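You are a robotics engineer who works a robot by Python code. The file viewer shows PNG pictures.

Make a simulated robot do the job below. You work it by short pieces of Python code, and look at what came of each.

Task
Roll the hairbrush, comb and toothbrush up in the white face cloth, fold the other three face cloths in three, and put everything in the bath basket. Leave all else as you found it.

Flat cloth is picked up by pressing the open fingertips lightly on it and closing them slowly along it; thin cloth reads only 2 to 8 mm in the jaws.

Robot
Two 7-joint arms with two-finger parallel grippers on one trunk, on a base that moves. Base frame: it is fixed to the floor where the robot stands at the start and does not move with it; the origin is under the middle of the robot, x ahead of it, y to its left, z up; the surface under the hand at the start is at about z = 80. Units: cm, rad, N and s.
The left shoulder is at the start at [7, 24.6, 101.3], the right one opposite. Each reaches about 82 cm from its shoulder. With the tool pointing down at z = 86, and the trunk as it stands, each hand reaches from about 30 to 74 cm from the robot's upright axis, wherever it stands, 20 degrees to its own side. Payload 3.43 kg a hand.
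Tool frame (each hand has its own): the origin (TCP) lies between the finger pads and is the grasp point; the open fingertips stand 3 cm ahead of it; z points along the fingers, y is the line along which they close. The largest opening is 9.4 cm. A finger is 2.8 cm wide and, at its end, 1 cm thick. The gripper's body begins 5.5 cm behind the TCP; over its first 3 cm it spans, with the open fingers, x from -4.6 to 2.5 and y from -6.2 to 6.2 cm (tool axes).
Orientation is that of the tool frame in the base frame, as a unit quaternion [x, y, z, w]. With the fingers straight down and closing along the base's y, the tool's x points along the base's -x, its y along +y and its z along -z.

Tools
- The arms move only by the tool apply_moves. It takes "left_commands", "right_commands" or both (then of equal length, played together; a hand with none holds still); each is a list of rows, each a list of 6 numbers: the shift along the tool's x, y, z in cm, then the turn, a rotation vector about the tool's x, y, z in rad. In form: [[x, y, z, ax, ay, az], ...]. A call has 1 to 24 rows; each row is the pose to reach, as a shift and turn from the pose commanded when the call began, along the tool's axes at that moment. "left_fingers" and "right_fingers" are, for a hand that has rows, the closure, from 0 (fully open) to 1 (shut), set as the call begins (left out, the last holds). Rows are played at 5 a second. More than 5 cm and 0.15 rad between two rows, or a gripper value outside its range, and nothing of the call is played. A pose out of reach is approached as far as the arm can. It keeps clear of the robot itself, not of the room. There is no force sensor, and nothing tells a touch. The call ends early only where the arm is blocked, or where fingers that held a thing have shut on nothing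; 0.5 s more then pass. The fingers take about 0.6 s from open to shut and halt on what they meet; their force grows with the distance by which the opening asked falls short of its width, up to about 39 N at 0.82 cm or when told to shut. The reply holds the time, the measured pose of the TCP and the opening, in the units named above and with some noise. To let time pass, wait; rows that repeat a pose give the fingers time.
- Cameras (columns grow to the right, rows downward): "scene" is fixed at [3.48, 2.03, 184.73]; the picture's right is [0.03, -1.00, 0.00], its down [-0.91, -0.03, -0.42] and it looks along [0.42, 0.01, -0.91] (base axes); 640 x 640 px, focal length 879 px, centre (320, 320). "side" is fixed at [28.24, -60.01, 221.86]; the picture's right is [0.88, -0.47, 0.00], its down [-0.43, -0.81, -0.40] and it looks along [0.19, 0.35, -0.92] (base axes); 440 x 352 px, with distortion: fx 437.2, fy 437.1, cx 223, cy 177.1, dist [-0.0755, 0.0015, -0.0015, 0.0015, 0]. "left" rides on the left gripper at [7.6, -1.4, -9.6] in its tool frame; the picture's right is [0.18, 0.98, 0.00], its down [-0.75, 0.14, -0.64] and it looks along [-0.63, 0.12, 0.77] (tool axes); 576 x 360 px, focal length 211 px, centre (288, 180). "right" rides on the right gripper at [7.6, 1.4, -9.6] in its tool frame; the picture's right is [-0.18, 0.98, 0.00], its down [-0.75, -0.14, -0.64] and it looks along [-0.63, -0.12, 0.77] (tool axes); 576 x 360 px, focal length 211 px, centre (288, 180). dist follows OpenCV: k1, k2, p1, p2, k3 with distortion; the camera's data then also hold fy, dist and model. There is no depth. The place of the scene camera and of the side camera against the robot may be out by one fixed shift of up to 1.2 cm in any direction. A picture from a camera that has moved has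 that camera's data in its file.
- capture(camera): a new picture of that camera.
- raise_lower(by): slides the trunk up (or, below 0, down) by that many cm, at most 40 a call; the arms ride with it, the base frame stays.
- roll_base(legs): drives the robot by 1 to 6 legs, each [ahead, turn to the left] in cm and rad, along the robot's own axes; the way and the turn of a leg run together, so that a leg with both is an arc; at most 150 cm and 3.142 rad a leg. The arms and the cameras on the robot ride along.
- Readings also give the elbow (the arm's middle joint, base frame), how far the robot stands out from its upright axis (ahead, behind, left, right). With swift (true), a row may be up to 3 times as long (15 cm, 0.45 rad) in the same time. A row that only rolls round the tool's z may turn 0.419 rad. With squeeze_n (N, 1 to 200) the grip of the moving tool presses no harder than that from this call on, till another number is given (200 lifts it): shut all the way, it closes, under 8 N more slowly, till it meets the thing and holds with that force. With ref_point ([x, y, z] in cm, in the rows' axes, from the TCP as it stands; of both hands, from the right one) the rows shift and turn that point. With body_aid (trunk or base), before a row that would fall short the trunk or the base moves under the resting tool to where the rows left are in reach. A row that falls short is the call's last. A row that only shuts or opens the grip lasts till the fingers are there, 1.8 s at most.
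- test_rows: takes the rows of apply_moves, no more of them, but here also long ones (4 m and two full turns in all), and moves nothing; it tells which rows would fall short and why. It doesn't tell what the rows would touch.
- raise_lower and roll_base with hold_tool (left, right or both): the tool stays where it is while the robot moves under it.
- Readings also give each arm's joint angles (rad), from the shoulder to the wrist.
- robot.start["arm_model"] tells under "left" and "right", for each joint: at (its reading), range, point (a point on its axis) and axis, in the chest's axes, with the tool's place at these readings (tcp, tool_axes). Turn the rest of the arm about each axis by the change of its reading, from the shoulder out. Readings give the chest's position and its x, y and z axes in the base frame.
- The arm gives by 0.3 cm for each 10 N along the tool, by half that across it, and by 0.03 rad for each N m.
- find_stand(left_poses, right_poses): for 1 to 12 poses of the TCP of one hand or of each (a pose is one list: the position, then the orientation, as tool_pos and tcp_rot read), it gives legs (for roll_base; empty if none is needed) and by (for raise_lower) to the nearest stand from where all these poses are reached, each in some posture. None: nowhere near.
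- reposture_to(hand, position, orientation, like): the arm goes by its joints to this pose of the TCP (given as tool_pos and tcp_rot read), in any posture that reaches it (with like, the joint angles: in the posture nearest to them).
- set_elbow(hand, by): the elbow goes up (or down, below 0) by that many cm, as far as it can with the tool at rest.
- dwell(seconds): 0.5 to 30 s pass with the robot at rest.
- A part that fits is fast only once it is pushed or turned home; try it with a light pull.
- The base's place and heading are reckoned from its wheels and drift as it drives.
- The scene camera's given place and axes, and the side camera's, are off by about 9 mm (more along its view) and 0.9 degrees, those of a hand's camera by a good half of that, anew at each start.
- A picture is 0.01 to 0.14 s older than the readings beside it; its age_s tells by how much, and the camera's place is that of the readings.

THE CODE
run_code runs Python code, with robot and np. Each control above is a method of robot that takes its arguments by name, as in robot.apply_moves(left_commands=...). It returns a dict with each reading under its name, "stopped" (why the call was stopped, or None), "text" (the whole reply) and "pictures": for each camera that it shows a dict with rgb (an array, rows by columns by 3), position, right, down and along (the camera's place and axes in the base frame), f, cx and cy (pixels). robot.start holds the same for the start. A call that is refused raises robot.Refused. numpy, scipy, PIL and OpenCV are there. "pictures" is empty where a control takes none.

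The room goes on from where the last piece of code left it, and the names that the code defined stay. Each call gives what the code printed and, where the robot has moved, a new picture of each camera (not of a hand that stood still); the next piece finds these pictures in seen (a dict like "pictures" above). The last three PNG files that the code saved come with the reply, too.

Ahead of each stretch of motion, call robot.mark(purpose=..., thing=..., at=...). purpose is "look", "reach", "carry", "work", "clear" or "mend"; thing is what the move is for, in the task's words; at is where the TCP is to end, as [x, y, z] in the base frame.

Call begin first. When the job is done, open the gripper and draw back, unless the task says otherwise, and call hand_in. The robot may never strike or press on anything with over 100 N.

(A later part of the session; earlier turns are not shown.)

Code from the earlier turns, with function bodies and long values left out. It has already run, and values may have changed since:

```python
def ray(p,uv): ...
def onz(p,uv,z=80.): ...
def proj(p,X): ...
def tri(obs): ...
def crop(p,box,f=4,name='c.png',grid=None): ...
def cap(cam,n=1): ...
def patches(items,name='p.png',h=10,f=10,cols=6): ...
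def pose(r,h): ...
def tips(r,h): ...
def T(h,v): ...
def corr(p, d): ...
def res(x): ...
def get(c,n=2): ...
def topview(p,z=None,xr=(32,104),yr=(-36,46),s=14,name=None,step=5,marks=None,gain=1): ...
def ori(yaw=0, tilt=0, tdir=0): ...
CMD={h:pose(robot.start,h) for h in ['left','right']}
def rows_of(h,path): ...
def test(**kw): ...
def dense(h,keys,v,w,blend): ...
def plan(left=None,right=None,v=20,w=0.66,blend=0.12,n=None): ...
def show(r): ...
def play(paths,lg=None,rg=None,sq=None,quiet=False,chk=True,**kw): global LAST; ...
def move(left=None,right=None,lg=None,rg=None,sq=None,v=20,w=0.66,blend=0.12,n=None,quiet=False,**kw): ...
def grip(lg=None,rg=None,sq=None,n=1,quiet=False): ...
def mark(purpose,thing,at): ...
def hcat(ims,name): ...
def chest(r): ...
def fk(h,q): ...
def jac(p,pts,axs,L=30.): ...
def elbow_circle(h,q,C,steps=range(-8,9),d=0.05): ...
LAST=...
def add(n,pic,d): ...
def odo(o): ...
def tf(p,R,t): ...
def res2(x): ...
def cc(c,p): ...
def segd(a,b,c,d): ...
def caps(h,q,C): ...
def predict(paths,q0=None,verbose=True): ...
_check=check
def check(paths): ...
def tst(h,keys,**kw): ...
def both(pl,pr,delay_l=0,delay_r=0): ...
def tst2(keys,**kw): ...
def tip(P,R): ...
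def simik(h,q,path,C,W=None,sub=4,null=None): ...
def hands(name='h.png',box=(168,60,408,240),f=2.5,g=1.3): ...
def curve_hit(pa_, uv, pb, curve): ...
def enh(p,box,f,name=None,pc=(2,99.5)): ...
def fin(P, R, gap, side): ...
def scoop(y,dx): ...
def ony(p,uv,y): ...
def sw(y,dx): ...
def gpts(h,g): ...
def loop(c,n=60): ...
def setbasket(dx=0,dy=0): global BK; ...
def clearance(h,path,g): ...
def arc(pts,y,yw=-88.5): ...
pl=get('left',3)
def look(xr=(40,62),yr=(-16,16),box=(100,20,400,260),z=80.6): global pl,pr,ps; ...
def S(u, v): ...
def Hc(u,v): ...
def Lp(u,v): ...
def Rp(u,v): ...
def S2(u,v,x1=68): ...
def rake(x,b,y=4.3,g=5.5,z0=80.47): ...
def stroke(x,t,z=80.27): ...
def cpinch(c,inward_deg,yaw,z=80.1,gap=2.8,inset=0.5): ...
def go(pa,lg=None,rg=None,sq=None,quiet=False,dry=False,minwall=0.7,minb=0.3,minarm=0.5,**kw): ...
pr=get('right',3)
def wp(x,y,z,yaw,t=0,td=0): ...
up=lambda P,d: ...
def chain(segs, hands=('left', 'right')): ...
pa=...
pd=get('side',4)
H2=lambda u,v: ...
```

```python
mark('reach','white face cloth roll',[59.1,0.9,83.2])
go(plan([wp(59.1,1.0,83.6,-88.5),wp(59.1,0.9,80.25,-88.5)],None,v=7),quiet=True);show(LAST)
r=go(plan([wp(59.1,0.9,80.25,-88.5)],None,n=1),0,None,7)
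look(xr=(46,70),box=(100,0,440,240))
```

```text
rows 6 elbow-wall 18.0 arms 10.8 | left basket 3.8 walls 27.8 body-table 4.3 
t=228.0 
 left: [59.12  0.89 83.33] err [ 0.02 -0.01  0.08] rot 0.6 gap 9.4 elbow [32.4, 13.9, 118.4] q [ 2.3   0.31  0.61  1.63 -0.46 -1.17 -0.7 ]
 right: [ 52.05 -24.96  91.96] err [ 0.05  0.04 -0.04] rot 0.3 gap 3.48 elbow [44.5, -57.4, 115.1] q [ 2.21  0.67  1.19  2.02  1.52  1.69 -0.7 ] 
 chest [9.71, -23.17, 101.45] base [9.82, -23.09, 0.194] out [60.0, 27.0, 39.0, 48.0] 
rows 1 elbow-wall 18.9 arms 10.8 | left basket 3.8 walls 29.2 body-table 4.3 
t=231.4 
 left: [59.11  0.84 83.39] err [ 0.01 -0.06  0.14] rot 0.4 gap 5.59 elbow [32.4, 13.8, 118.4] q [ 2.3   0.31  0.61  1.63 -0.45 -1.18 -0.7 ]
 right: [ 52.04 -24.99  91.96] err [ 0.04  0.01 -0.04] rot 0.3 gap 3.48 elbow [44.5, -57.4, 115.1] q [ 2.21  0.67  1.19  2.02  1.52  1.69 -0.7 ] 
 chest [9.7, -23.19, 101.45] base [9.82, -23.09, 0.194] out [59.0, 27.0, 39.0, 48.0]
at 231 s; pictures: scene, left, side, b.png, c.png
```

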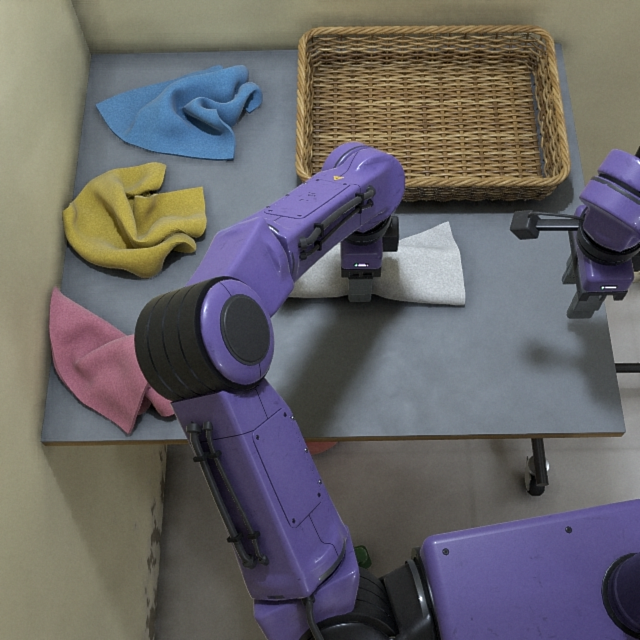

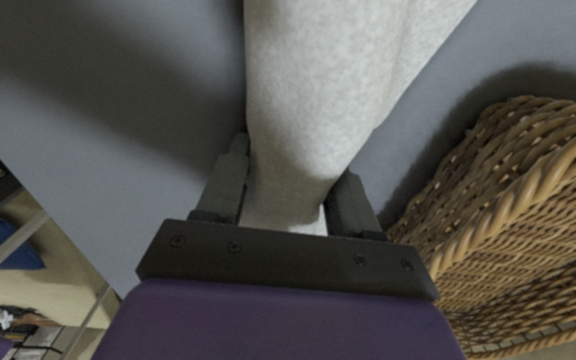

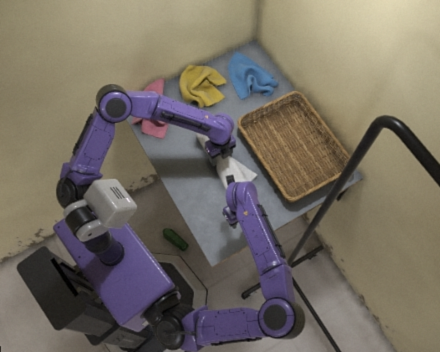

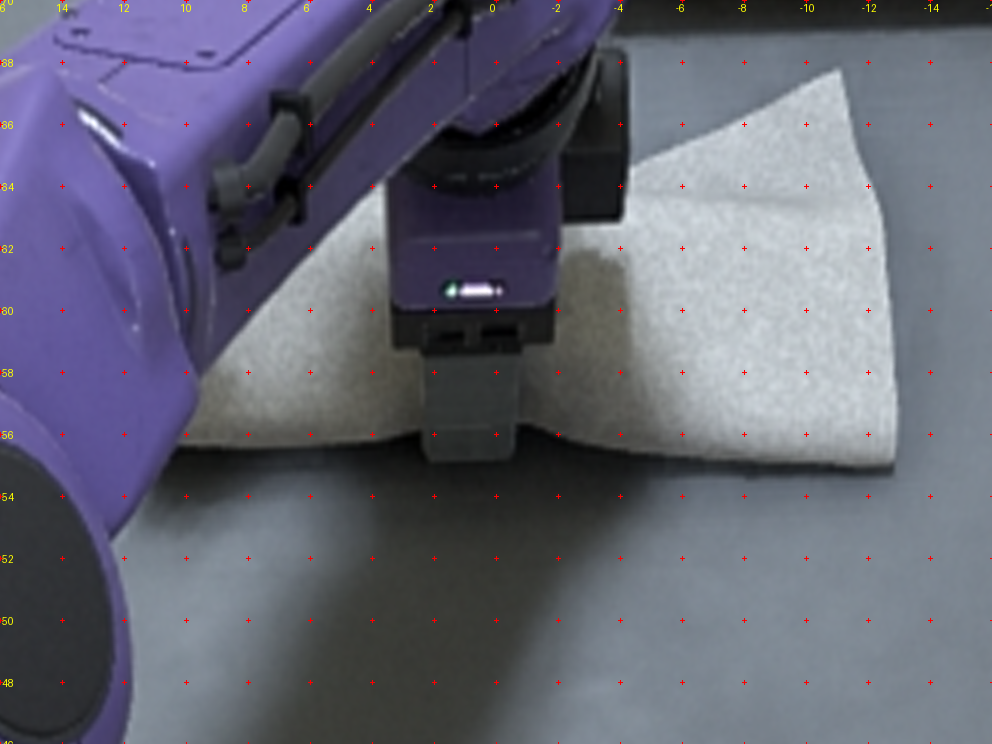

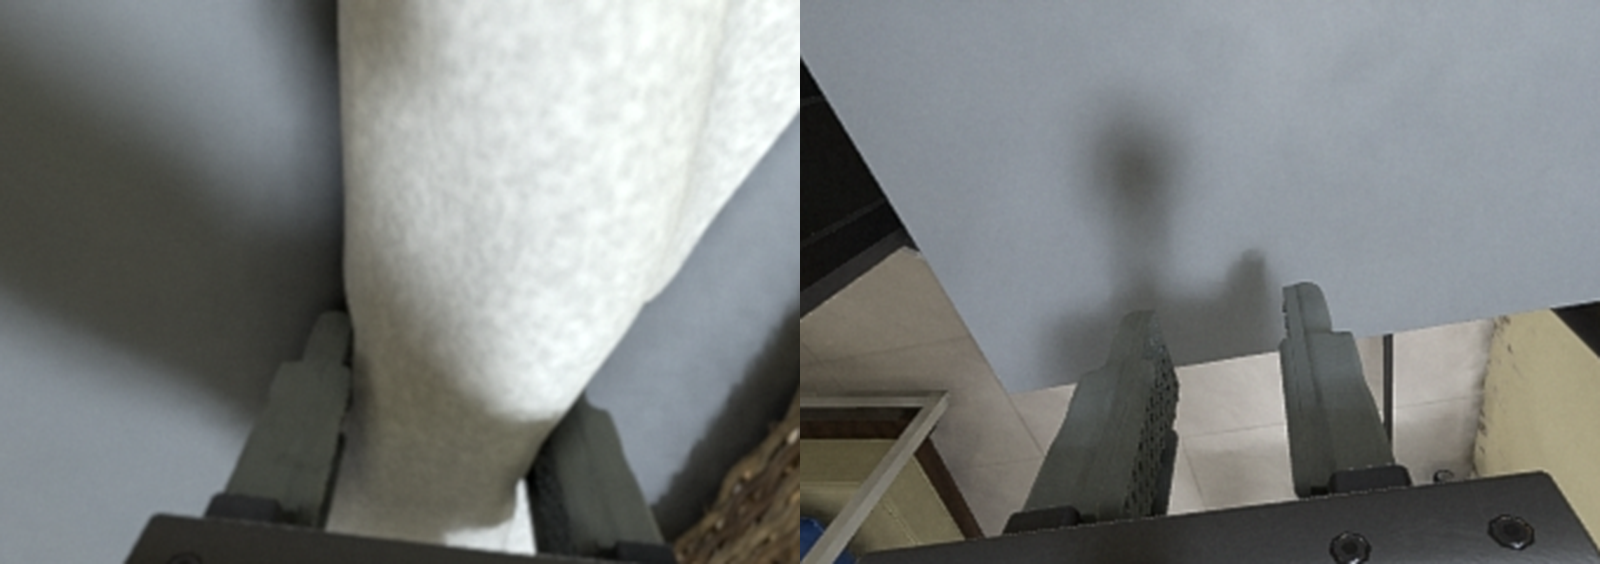

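```python
mark('carry','white face cloth roll',[58.8,0.5,90])
r=go(plan([wp(58.8,0.5,87.0,-88.5)],None,v=7),0,None,10)
look(xr=(46,74),box=(100,0,500,300))
pd=get('side',4);enh(pd,(180,115,260,205),10,'a.png')
```

```text
rows 7 elbow-wall 18.8 arms 10.4 | left basket 5.7 walls 29.2 body-table 4.7 
t=233.5 
 left: [58.76  0.51 90.1 ] err [-0.04  0.01  0.1 ] rot 0.5 gap 3.0 elbow [30.1, 13.6, 121.0] q [ 2.42  0.32  0.64  1.61 -0.32 -1.33 -0.68]
 right: [ 52.06 -24.96  91.95] err [ 0.06  0.04 -0.05] rot 0.3 gap 3.48 elbow [44.5, -57.4, 115.1] q [ 2.21  0.67  1.19  2.02  1.52  1.69 -0.7 ] 
 chest [9.72, -23.17, 101.44] base [9.82, -23.09, 0.194] out [58.0, 27.0, 40.0, 48.0] STOPPED stopped in row 7 (left hand): the held thing left the tool; the commanded pose is now the measured one
time: 233.5
left_tool_pos: [58.76, 0.51, 90.1]
left_tcp_rot: [0.697, 0.717, 0.001, 0.004]
left_finger_gap: 3.0
left_joint angles: [2.424, 0.319, 0.637, 1.613, -0.319, -1.335, -0.677]
left_elbow: [30.1, 13.6, 121.0]
right_tool_pos: [52.06, -24.96, 91.95]
right_tcp_rot: [0.695, 0.719, -0.002, -0.001]
right_finger_gap: 3.48
right_joint angles: [2.206, 0.668, 1.194, 2.021, 1.52, 1.693, -0.7]
right_elbow: [44.5, -57.4, 115.1]
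left joints allow a turn about the tool's z of: [3.491, -2.967]
trunk travel left (down, up): [-59.5, 24.5]
robot x, y, heading: [9.82, -23.09, 0.194]
stands out: [58.0, 27.0, 40.0, 48.0]
chest position: [9.72, -23.17, 101.44]
chest axes: [[0.9802, 0.198, 0.0], [-0.198, 0.9802, 0.0], [0.0, 0.0, 1.0]]
stopped in row 7 (left hand): the held thing left the tool; the commanded pose is now the measured one
Traceback (most recent call last):
  File "code120", line 2, in <module>
    r=go(plan([wp(58.8,0.5,87.0,-88.5)],None,v=7),0,None,10)
  File "code97", line 14, in go
    return play(pa,lg,rg,sq,quiet,chk=False,**kw)
  File "code9", line 52, in play
    show(r);print(r['text']);raise RuntimeError('stopped: '+str(r['stopped']))
                             ^^^^^^^^^^^^^^^^^^^^^^^^^^^^^^^^^^^^^^^^^^^^^^^^^
RuntimeError: stopped: stopped in row 7 (left hand): the held thing left the tool; the commanded pose is now the measured one
at 234 s; pictures: scene, left, side
```

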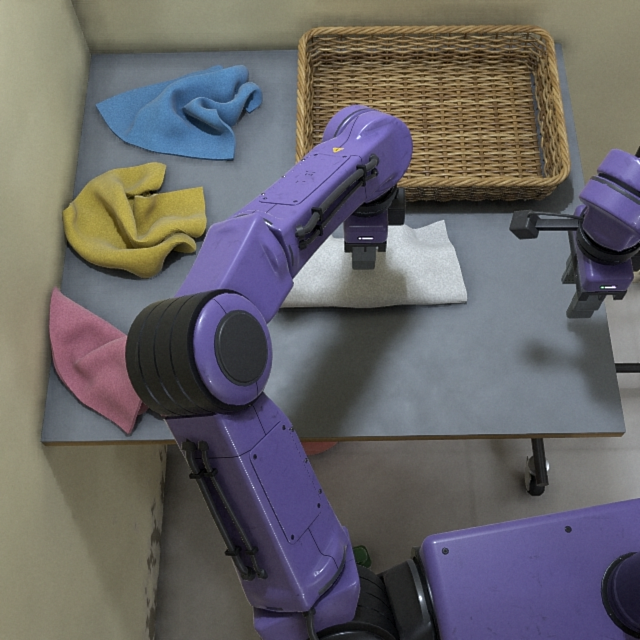

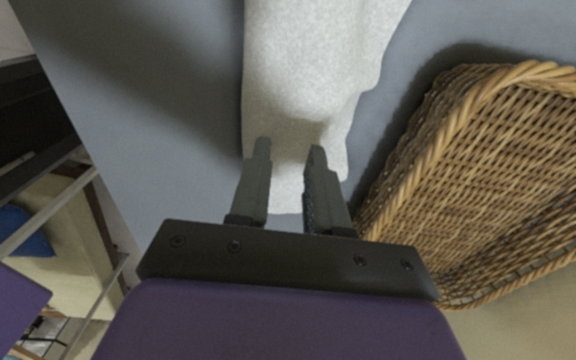

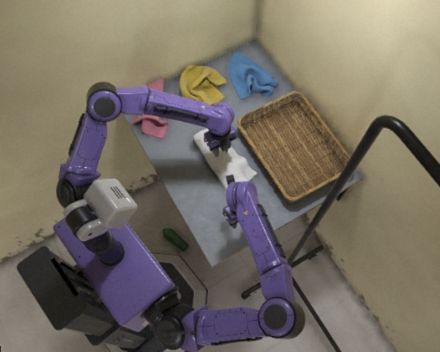

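```python
CMD['left']=pose(LAST,'left');print(CMD['left'][0])
look(xr=(46,74),box=(150,0,450,240))
pd=get('side',4);enh(pd,(180,115,260,205),10,'a.png')
```

```text
[58.76  0.51 90.1 ]
at 235 s; pictures: b.png, c.png, a.png
```

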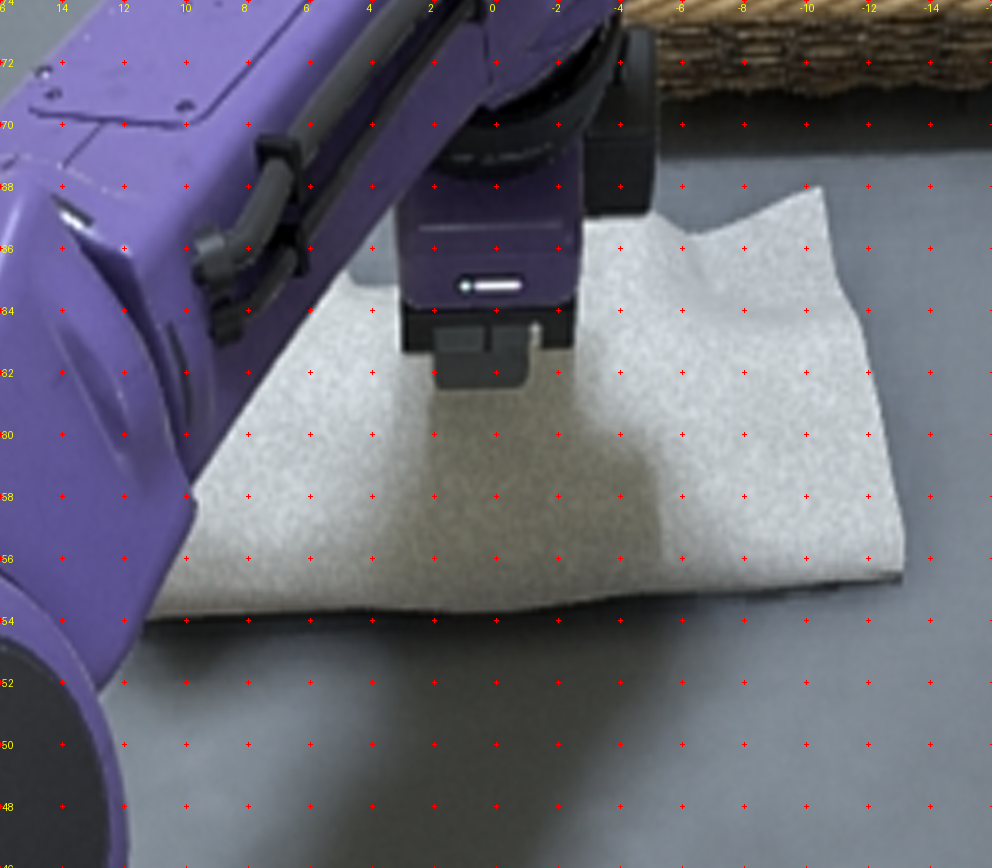

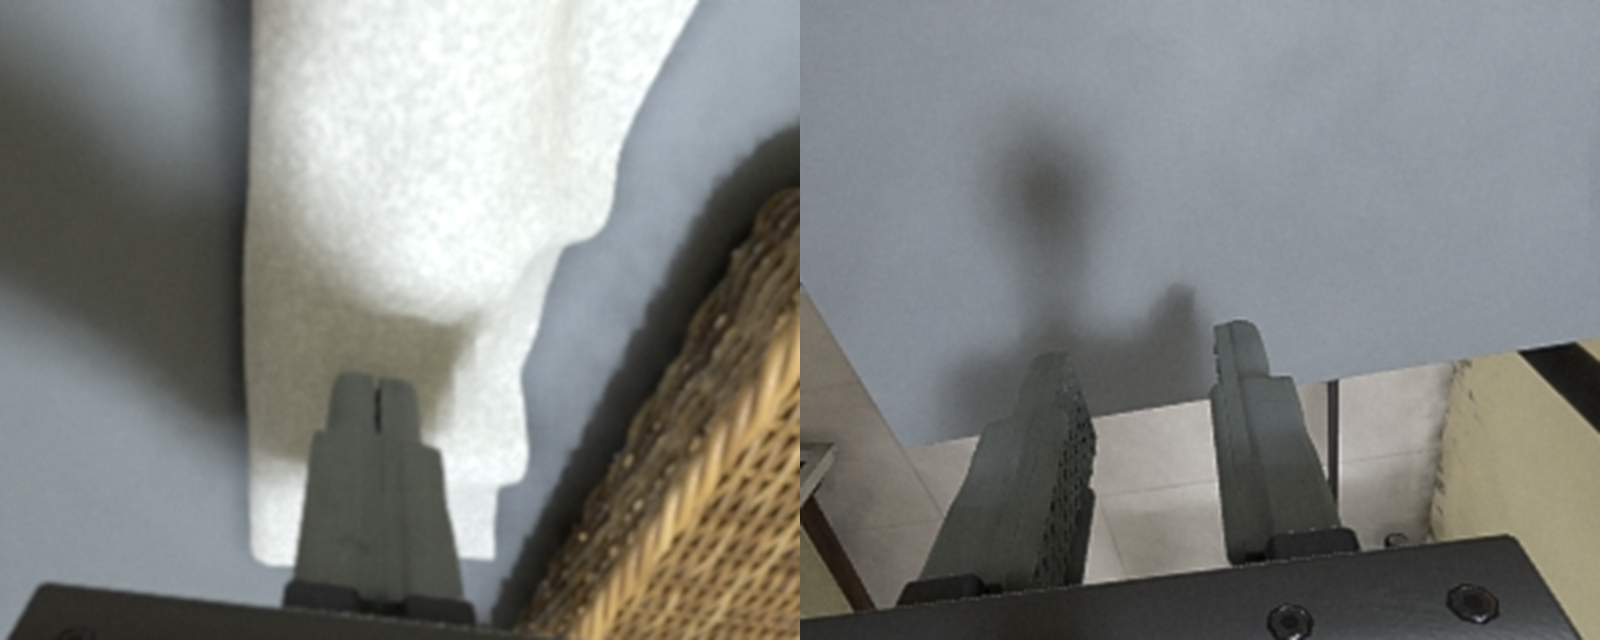

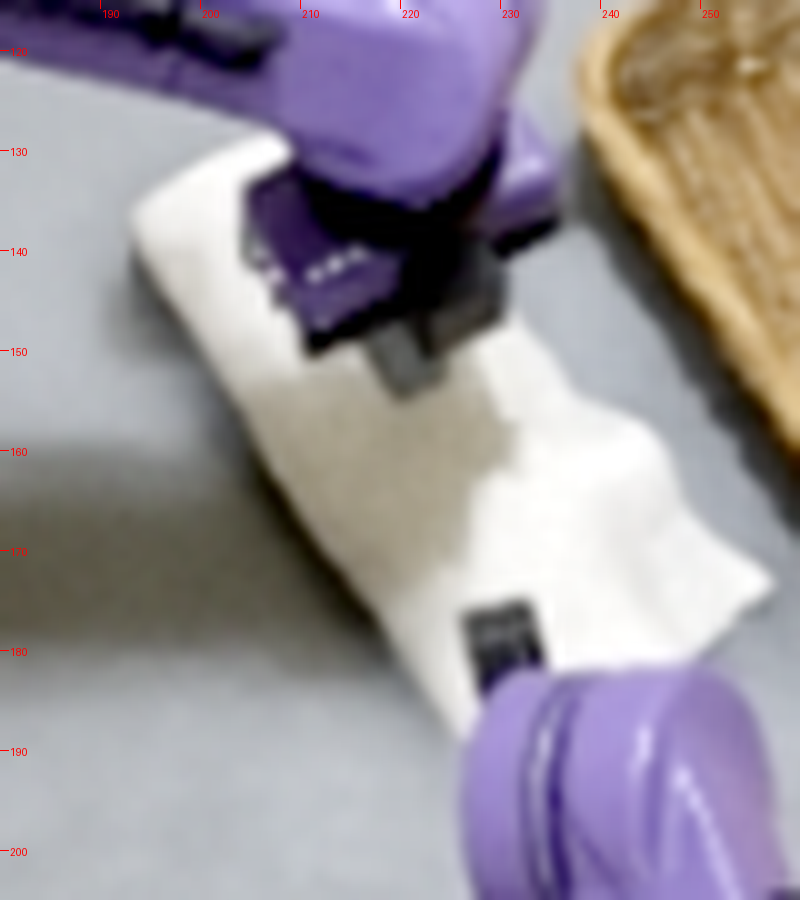

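```python
mark('reach','white face cloth roll',[58.3,11.5,88.5])
pa=plan([wp(58.3,11.6,85.6,-88.5)],[wp(59.5,-10.8,85.6,-88.5)],v=14)
r=go(pa,9.4,9.4,200)
look(xr=(46,74),box=(150,0,450,240))
enh(pl,(200,50,400,190),6,'a.png')
```

```text
rows 8 elbow-wall 13.4 arms 6.9 | left basket 5.0 walls 18.5 body-table 9.6 | right basket 4.2 walls 33.9 body-table 9.6 
t=237.3 
 left: [58.35 11.67 88.62] err [0.05 0.07 0.02] rot 0.2 gap 9.4 elbow [27.7, 18.8, 119.4] q [ 2.43  0.51  0.51  1.59 -0.39 -1.36 -0.86]
 right: [ 59.52 -10.73  88.44] err [ 0.02  0.07 -0.16] rot 0.5 gap 9.4 elbow [48.2, -41.9, 112.2] q [ 1.99  0.14  1.21  1.36  1.54  1.67 -0.8 ] 
 chest [9.73, -23.14, 101.44] base [9.82, -23.09, 0.194] out [61.0, 27.0, 45.0, 33.0]
at 237 s; pictures: scene, right, left, side, b.png, c.png, a.png
```

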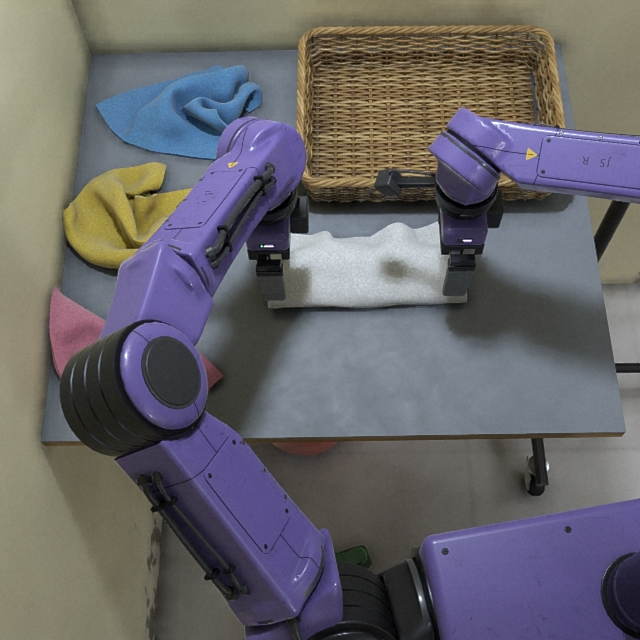

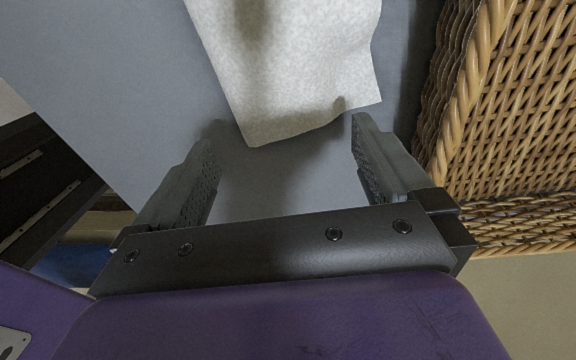

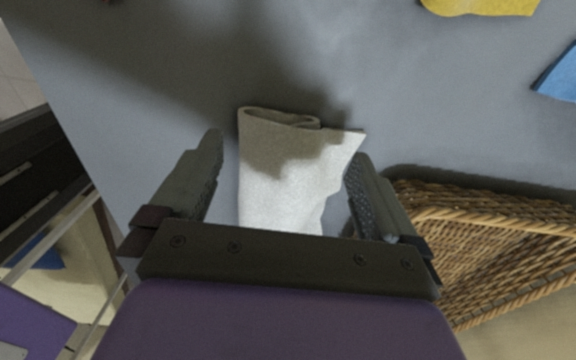

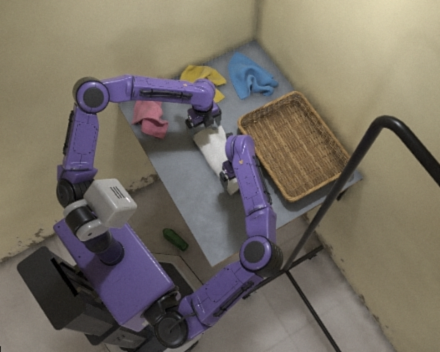

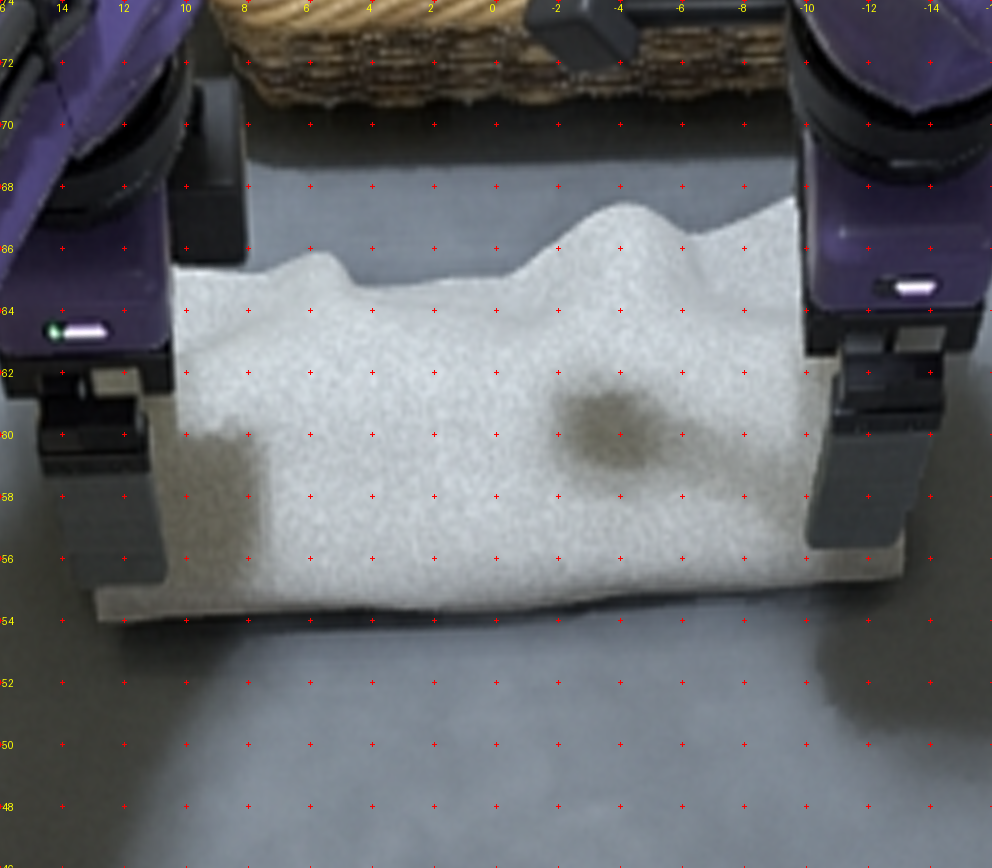

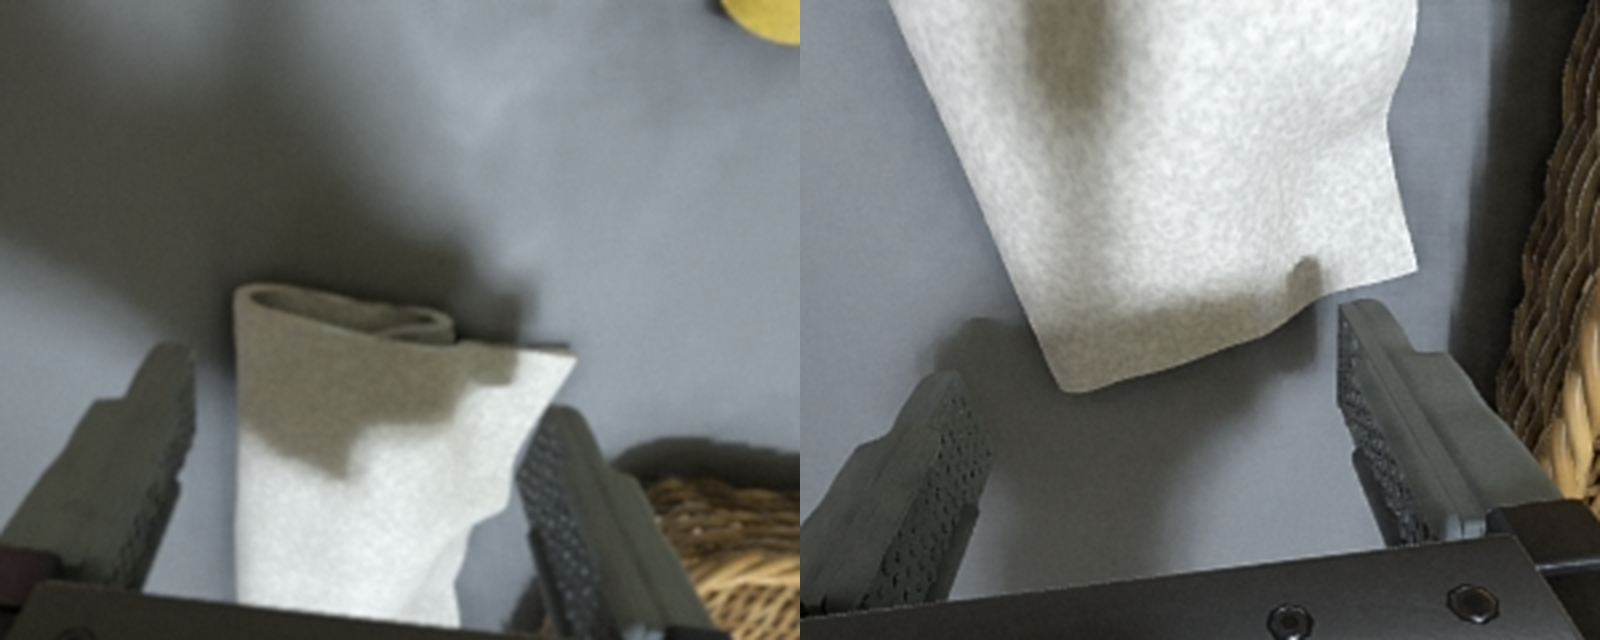

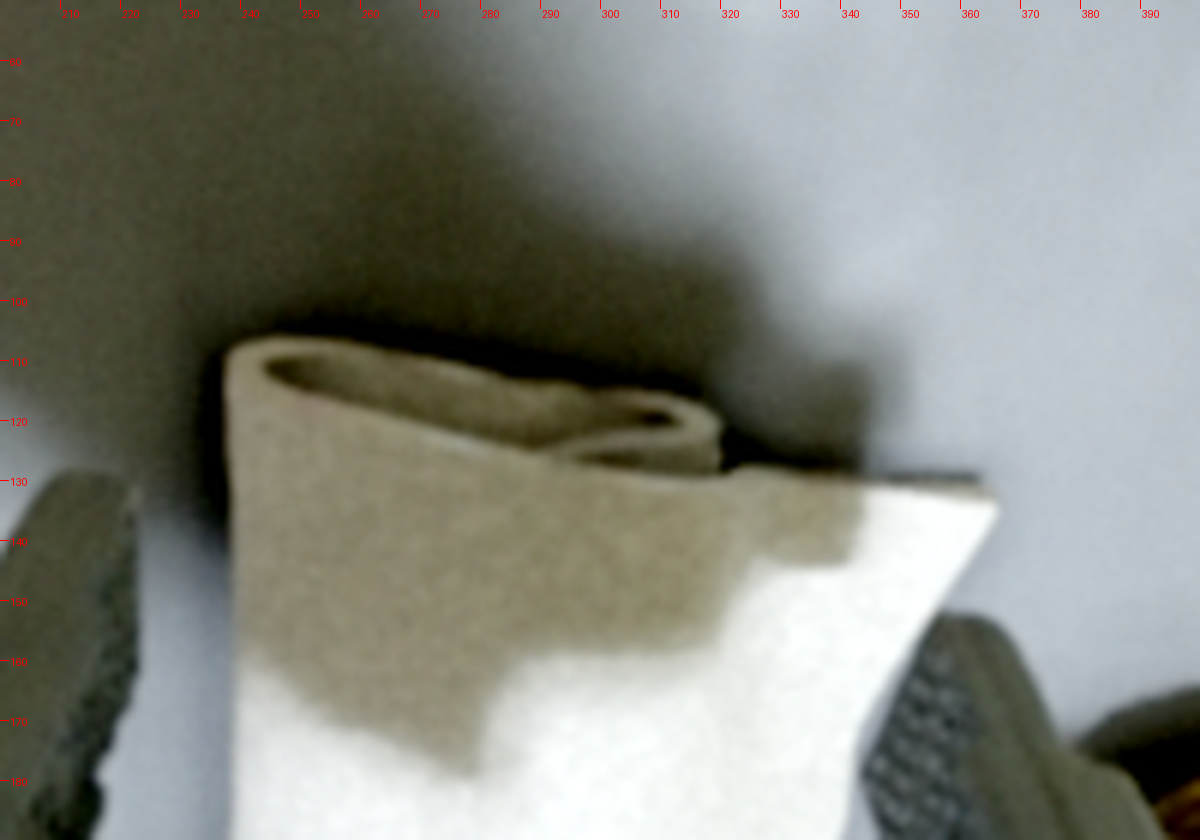

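```python
A=lambda u,v:(200+u/6,50+v/6)
print('left end',[onz(pl,A(*q),z) for q,z in [((995,505),80.33),((860,485),80.33),((735,470),80.5),((720,425),80.8),((228,360),81)]])
H3=lambda u,v:(150+(u%800)*300/800,v*300/800)
print('left far edge',[onz(pl,H3(*q),80.4) for q in [(545,410),(515,475),(503,510)]])
print('right end',[onz(pr,H3(*q),z) for q,z in [((1417,270),80.33),((1330,293),80.4),((1270,335),81),((1400,190),80.33),((1387,125),80.33),((1415,50),81.2)]])
```

```text
left end [array([65.77, 12.54, 80.33]), array([63.55, 12.42, 80.33]), array([61.51, 12.33, 80.5 ]), array([60.99, 13.11, 80.8 ]), array([53.81, 12.68, 81.  ])]
left far edge [array([65.56, 10.29, 80.4 ]), array([65.62,  7.02, 80.4 ]), array([65.84,  5.03, 80.4 ])]
right end [array([ 67.99, -10.7 ,  80.33]), array([ 65.31, -11.01,  80.4 ]), array([ 63.28, -11.89,  81.  ]), array([67.21, -8.26, 80.33]), array([66.69, -6.57, 80.33]), array([66.94, -4.93, 81.2 ])]
at 237 s; pictures: none, as the robot has not moved
```

```python
PL=wp(64.2,10.5,80.08,-178);PR=wp(66.0,-8.9,80.02,-184)
mark('mend','white face cloth',PL[0])
pa=plan([wp(62.5,11,85,-150),up(PL,1.6)],[wp(63.5,-9.7,85,-155),up(PR,1.6)],v=12)
pa={'left':pa['left']+[up(PL,0.6),PL],'right':pa['right']+[up(PR,0.6),PR]}
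go(pa,3.0,3.0,200,quiet=True);show(LAST)
r=go(plan([PL],[PR],n=1),0,0,7)
look(xr=(46,74),box=(130,0,450,240))
```

```text
rows 17 elbow-wall 12.6 arms 5.4 | left basket 3.4 walls 18.5 body-table 4.1 | right basket 1.9 walls 23.9 body-table 4.1 
t=241.3 
 left: [64.19 10.5  83.38] err [-0.01  0.    0.3 ] rot 0.4 gap 3.0 elbow [33.0, 19.9, 110.7] q [ 2.    0.54  0.9   1.32 -0.65 -1.51 -2.29]
 right: [66.05 -8.92 83.19] err [ 0.05 -0.02  0.17] rot 0.4 gap 3.0 elbow [48.6, -37.0, 107.1] q [ 1.81 -0.02  1.16  0.96  1.51  1.66  0.66] 
 chest [9.62, -23.2, 101.47] base [9.82, -23.08, 0.194] out [70.0, 27.0, 46.0, 31.0] 
rows 1 elbow-wall 12.9 arms 5.4 | left basket 3.4 walls 24.1 body-table 4.1 | right basket 1.9 walls 23.9 body-table 4.1 
t=243.2 
 left: [64.15 10.42 83.36] err [-0.05 -0.08  0.28] rot 0.2 gap 0.41 elbow [33.1, 19.9, 110.7] q [ 2.    0.54  0.9   1.31 -0.64 -1.51 -2.29]
 right: [65.97 -8.94 83.21] err [-0.03 -0.04  0.19] rot 0.4 gap 0.41 elbow [48.6, -37.2, 107.2] q [ 1.81 -0.01  1.17  0.98  1.51  1.65  0.68] 
 chest [9.62, -23.22, 101.45] base [9.82, -23.09, 0.194] out [70.0, 27.0, 46.0, 31.0]
at 243 s; pictures: scene, right, left, side, b.png, c.png
```

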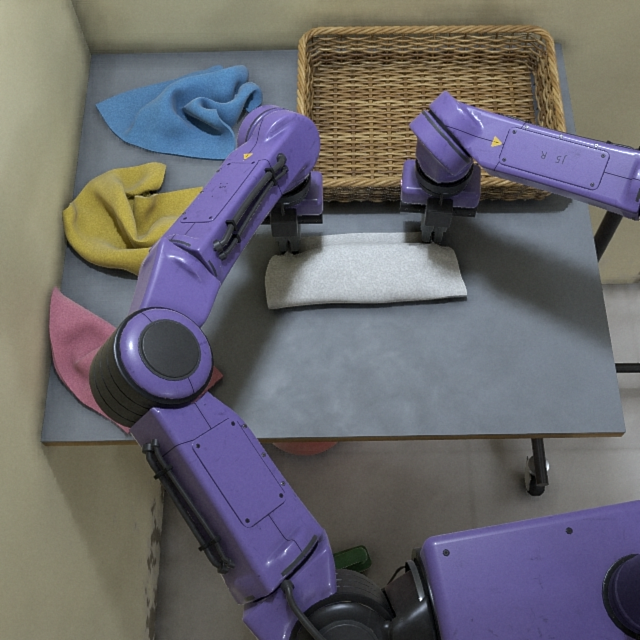

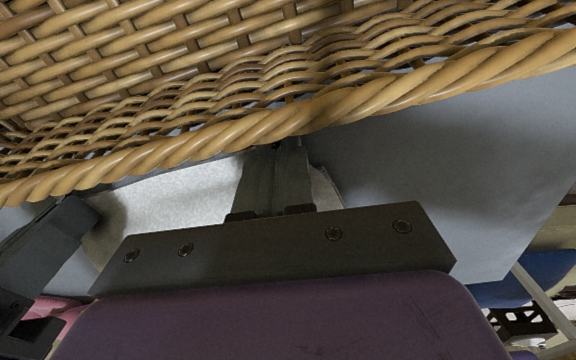

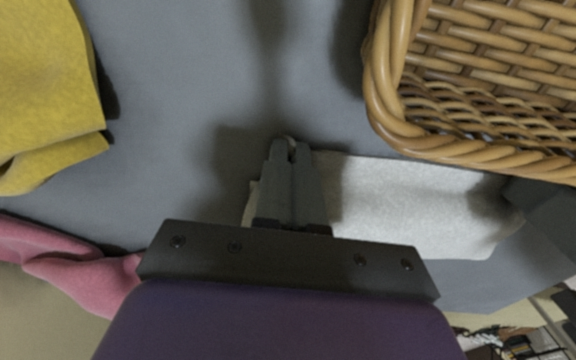

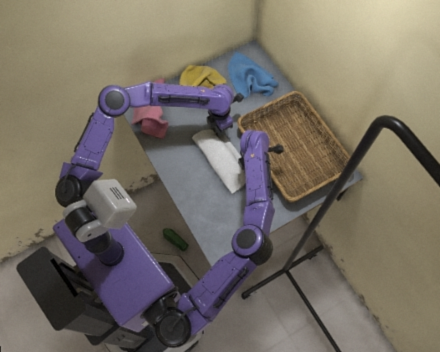

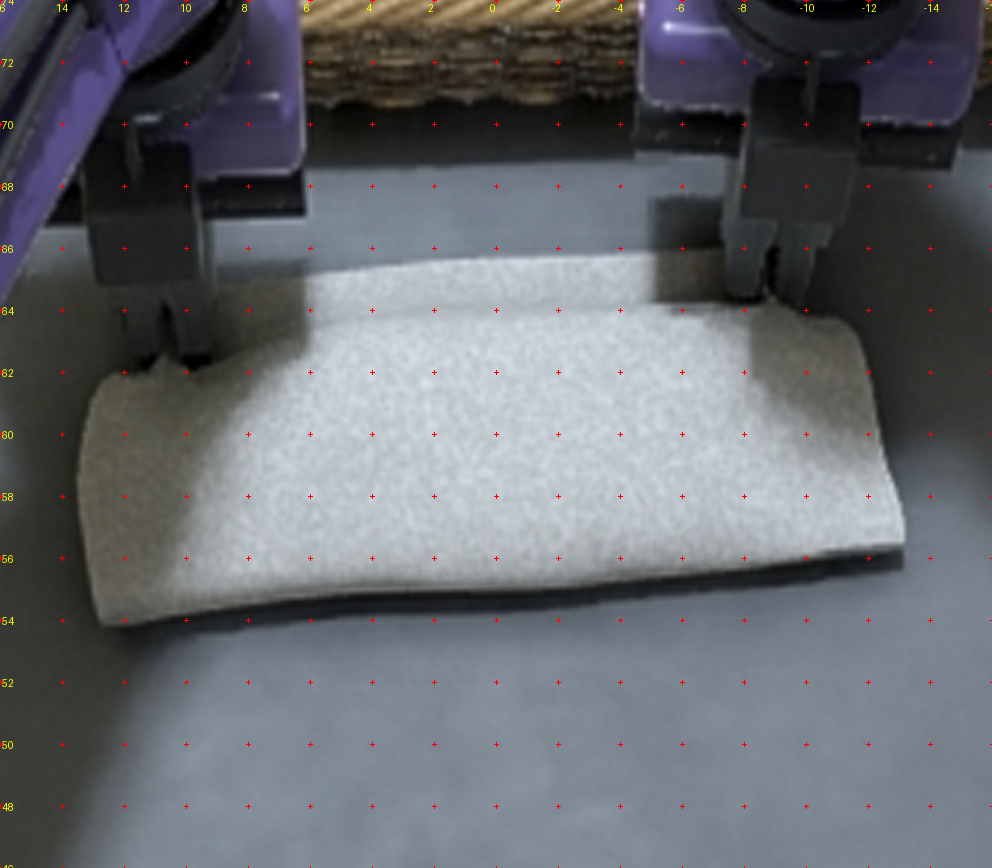

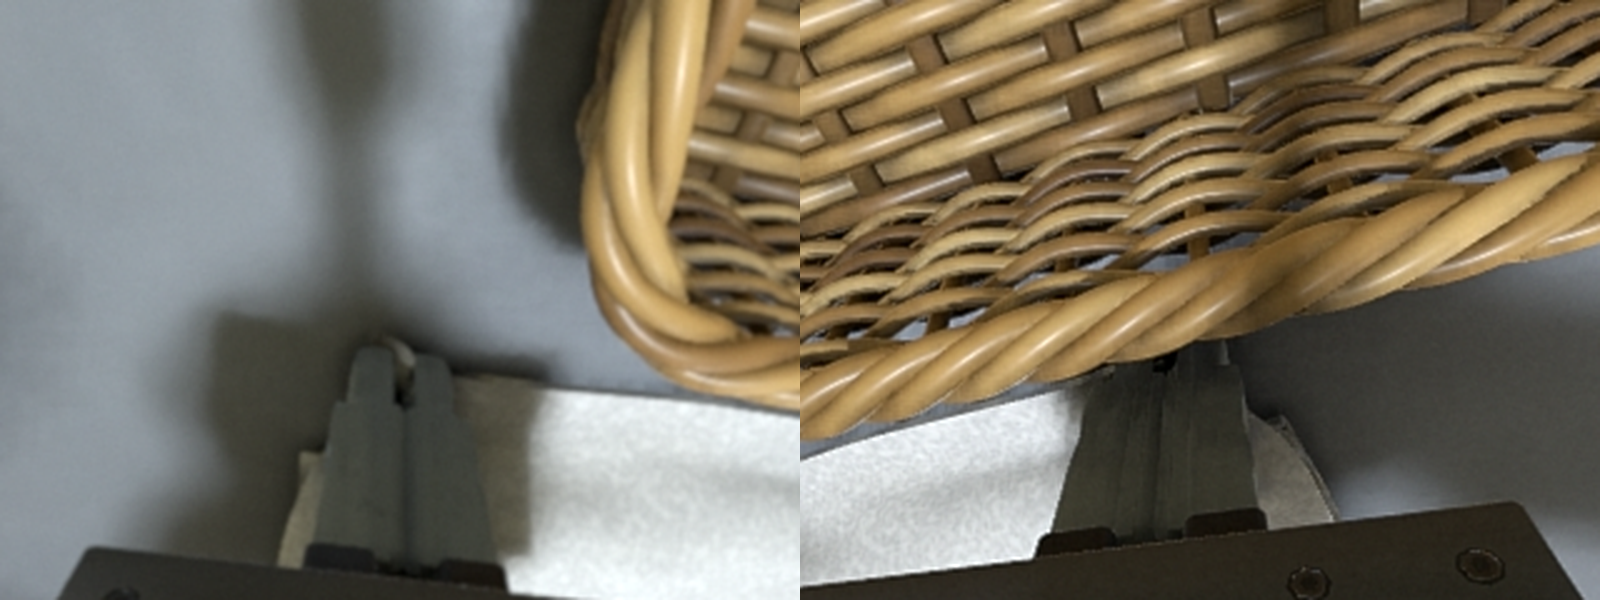

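```python
mark('mend','white face cloth',[43.8,10.5,88.6])
pL=[wp(x,10.5,z,-178) for x,z in [(63.5,84.3),(61,88.1),(56.5,90.1),(51.5,89.2),(47.5,86.7),(43.8,85.6)]]
pR=[wp(x,-8.9,z,-184) for x,z in [(65.3,84.3),(63,88.0),(58.3,89.9),(53,89.0),(48.5,86.5),(44.2,85.6)]]
r=go(plan(pL,pR,v=10),0,0,25)
look(xr=(40,68),box=(60,0,520,260))
```

```text
rows 17 elbow-wall 2.9 arms 5.3 | left basket 3.6 walls 23.3 body-table 4.6 | right basket 2.1 walls 24.0 body-table 4.6 
t=247.2 
 left: [43.84 10.53 88.58] err [ 0.04  0.03 -0.02] rot 0.2 gap 0.41 elbow [16.2, 29.2, 111.7] q [ 2.54  1.14  0.72  2.21 -0.72 -1.7  -1.91]
 right: [44.27 -8.81 88.56] err [ 0.07  0.09 -0.04] rot 0.2 gap 0.41 elbow [47.4, -41.7, 113.9] q [2.04 0.13 1.35 1.78 1.52 1.6  1.34] 
 chest [9.74, -23.15, 101.41] base [9.82, -23.08, 0.194] out [50.0, 27.0, 58.0, 32.0]
at 247 s; pictures: scene, right, left, side, b.png, c.png
```

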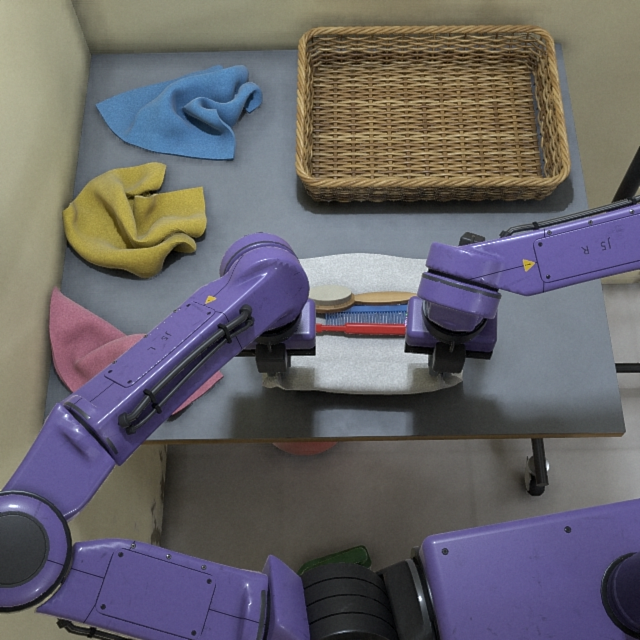

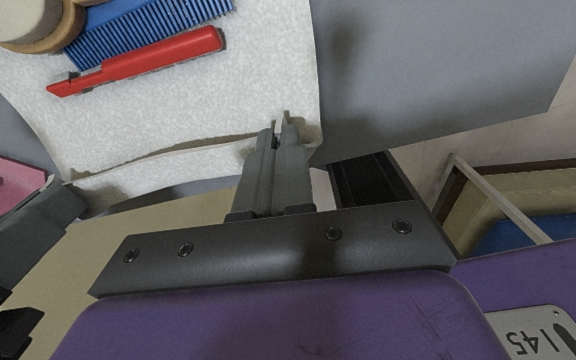

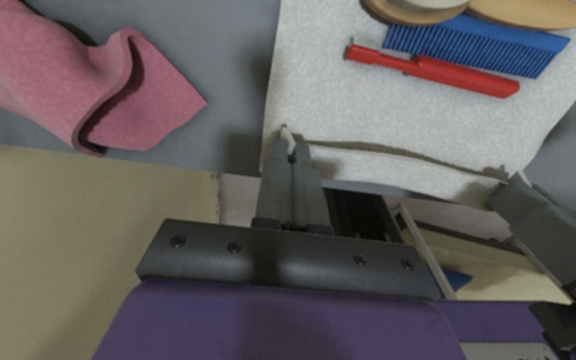

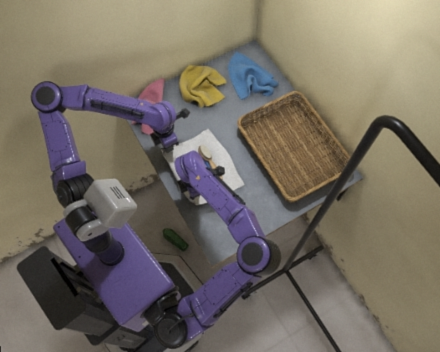

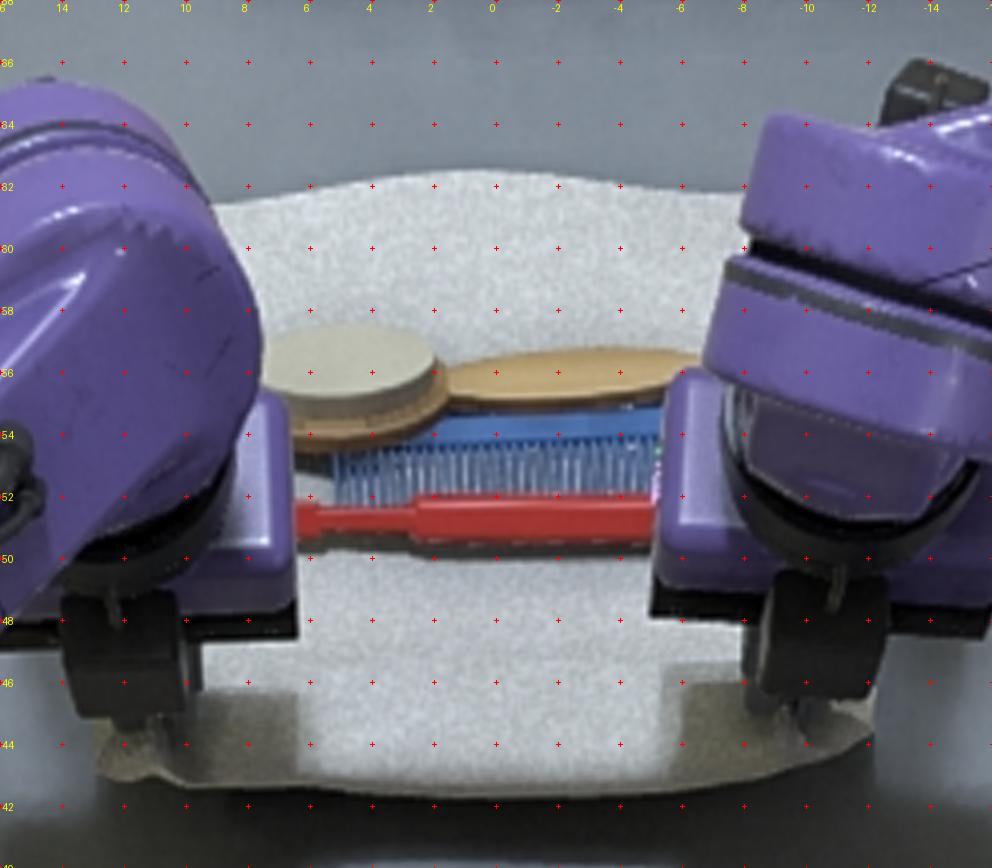

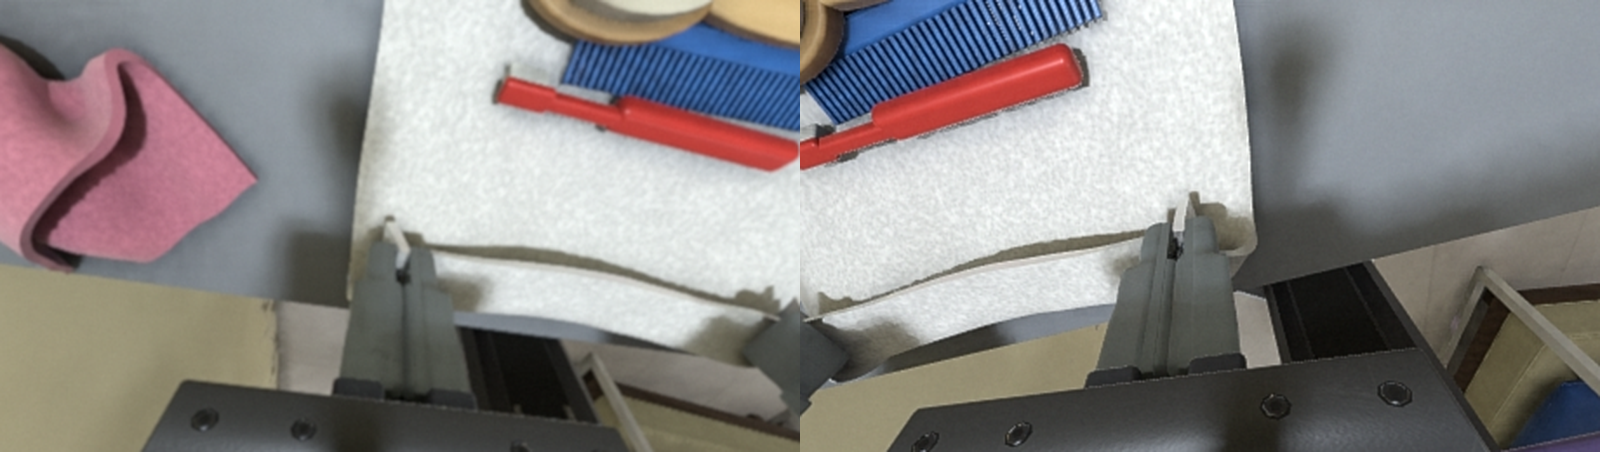

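```python
mark('mend','white face cloth',[41.8,10.5,84.6])
pL=[wp(42.0,10.5,83.8,-178,-8),wp(41.0,10.5,81.8,-178,-14)]
pR=[wp(42.2,-8.9,83.8,-184,-8),wp(41.2,-8.9,81.8,-184,-14)]
go(plan(pL,pR,v=8),quiet=True)
mark('clear','white face cloth',[41.8,10.5,84.6])
grip(3.0,3.0,quiet=True)
mark('reach','hairbrush',[55.3,4.7,85])
pL=[wp(41.3,10.8,85.5,-172,-12),wp(49,7,87,-130,-5),wp(55.3,4.7,85,-90,0)]
pR=[wp(41.5,-9.5,85.5,-180,-12),wp(52,-17,87,-155,-5),wp(59,-19,86,-135,0)]
pa=plan(pL,pR,v=15)
r=go(pa,4.6,3.5)
look(xr=(34,66),box=(60,0,520,260))
```

```text
rows 5 elbow-wall 2.9 arms 5.3 | left basket 16.5 walls 23.3 body-table 5.4 | right basket 16.5 walls 42.7 body-table 5.4 
rows 14 elbow-wall 3.9 arms 5.5 | left basket 10.2 walls 23.3 body-table 6.3 | right basket 7.7 walls 32.3 body-table 5.8 
t=252.8 
 left: [55.36  4.73 87.98] err [ 0.06  0.03 -0.02] rot 0.3 gap 4.62 elbow [27.5, 17.4, 120.7] q [ 2.47  0.47  0.58  1.78 -0.45 -1.28 -0.71]
 right: [ 59.05 -18.98  88.85] err [ 0.05  0.02 -0.15] rot 0.1 gap 3.48 elbow [47.9, -50.2, 112.8] q [2.04 0.43 1.2  1.66 1.48 1.66 0.02] 
 chest [9.72, -23.15, 101.39] base [9.82, -23.09, 0.194] out [59.0, 27.0, 44.0, 41.0]
at 253 s; pictures: scene, right, left, side, b.png, c.png
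```

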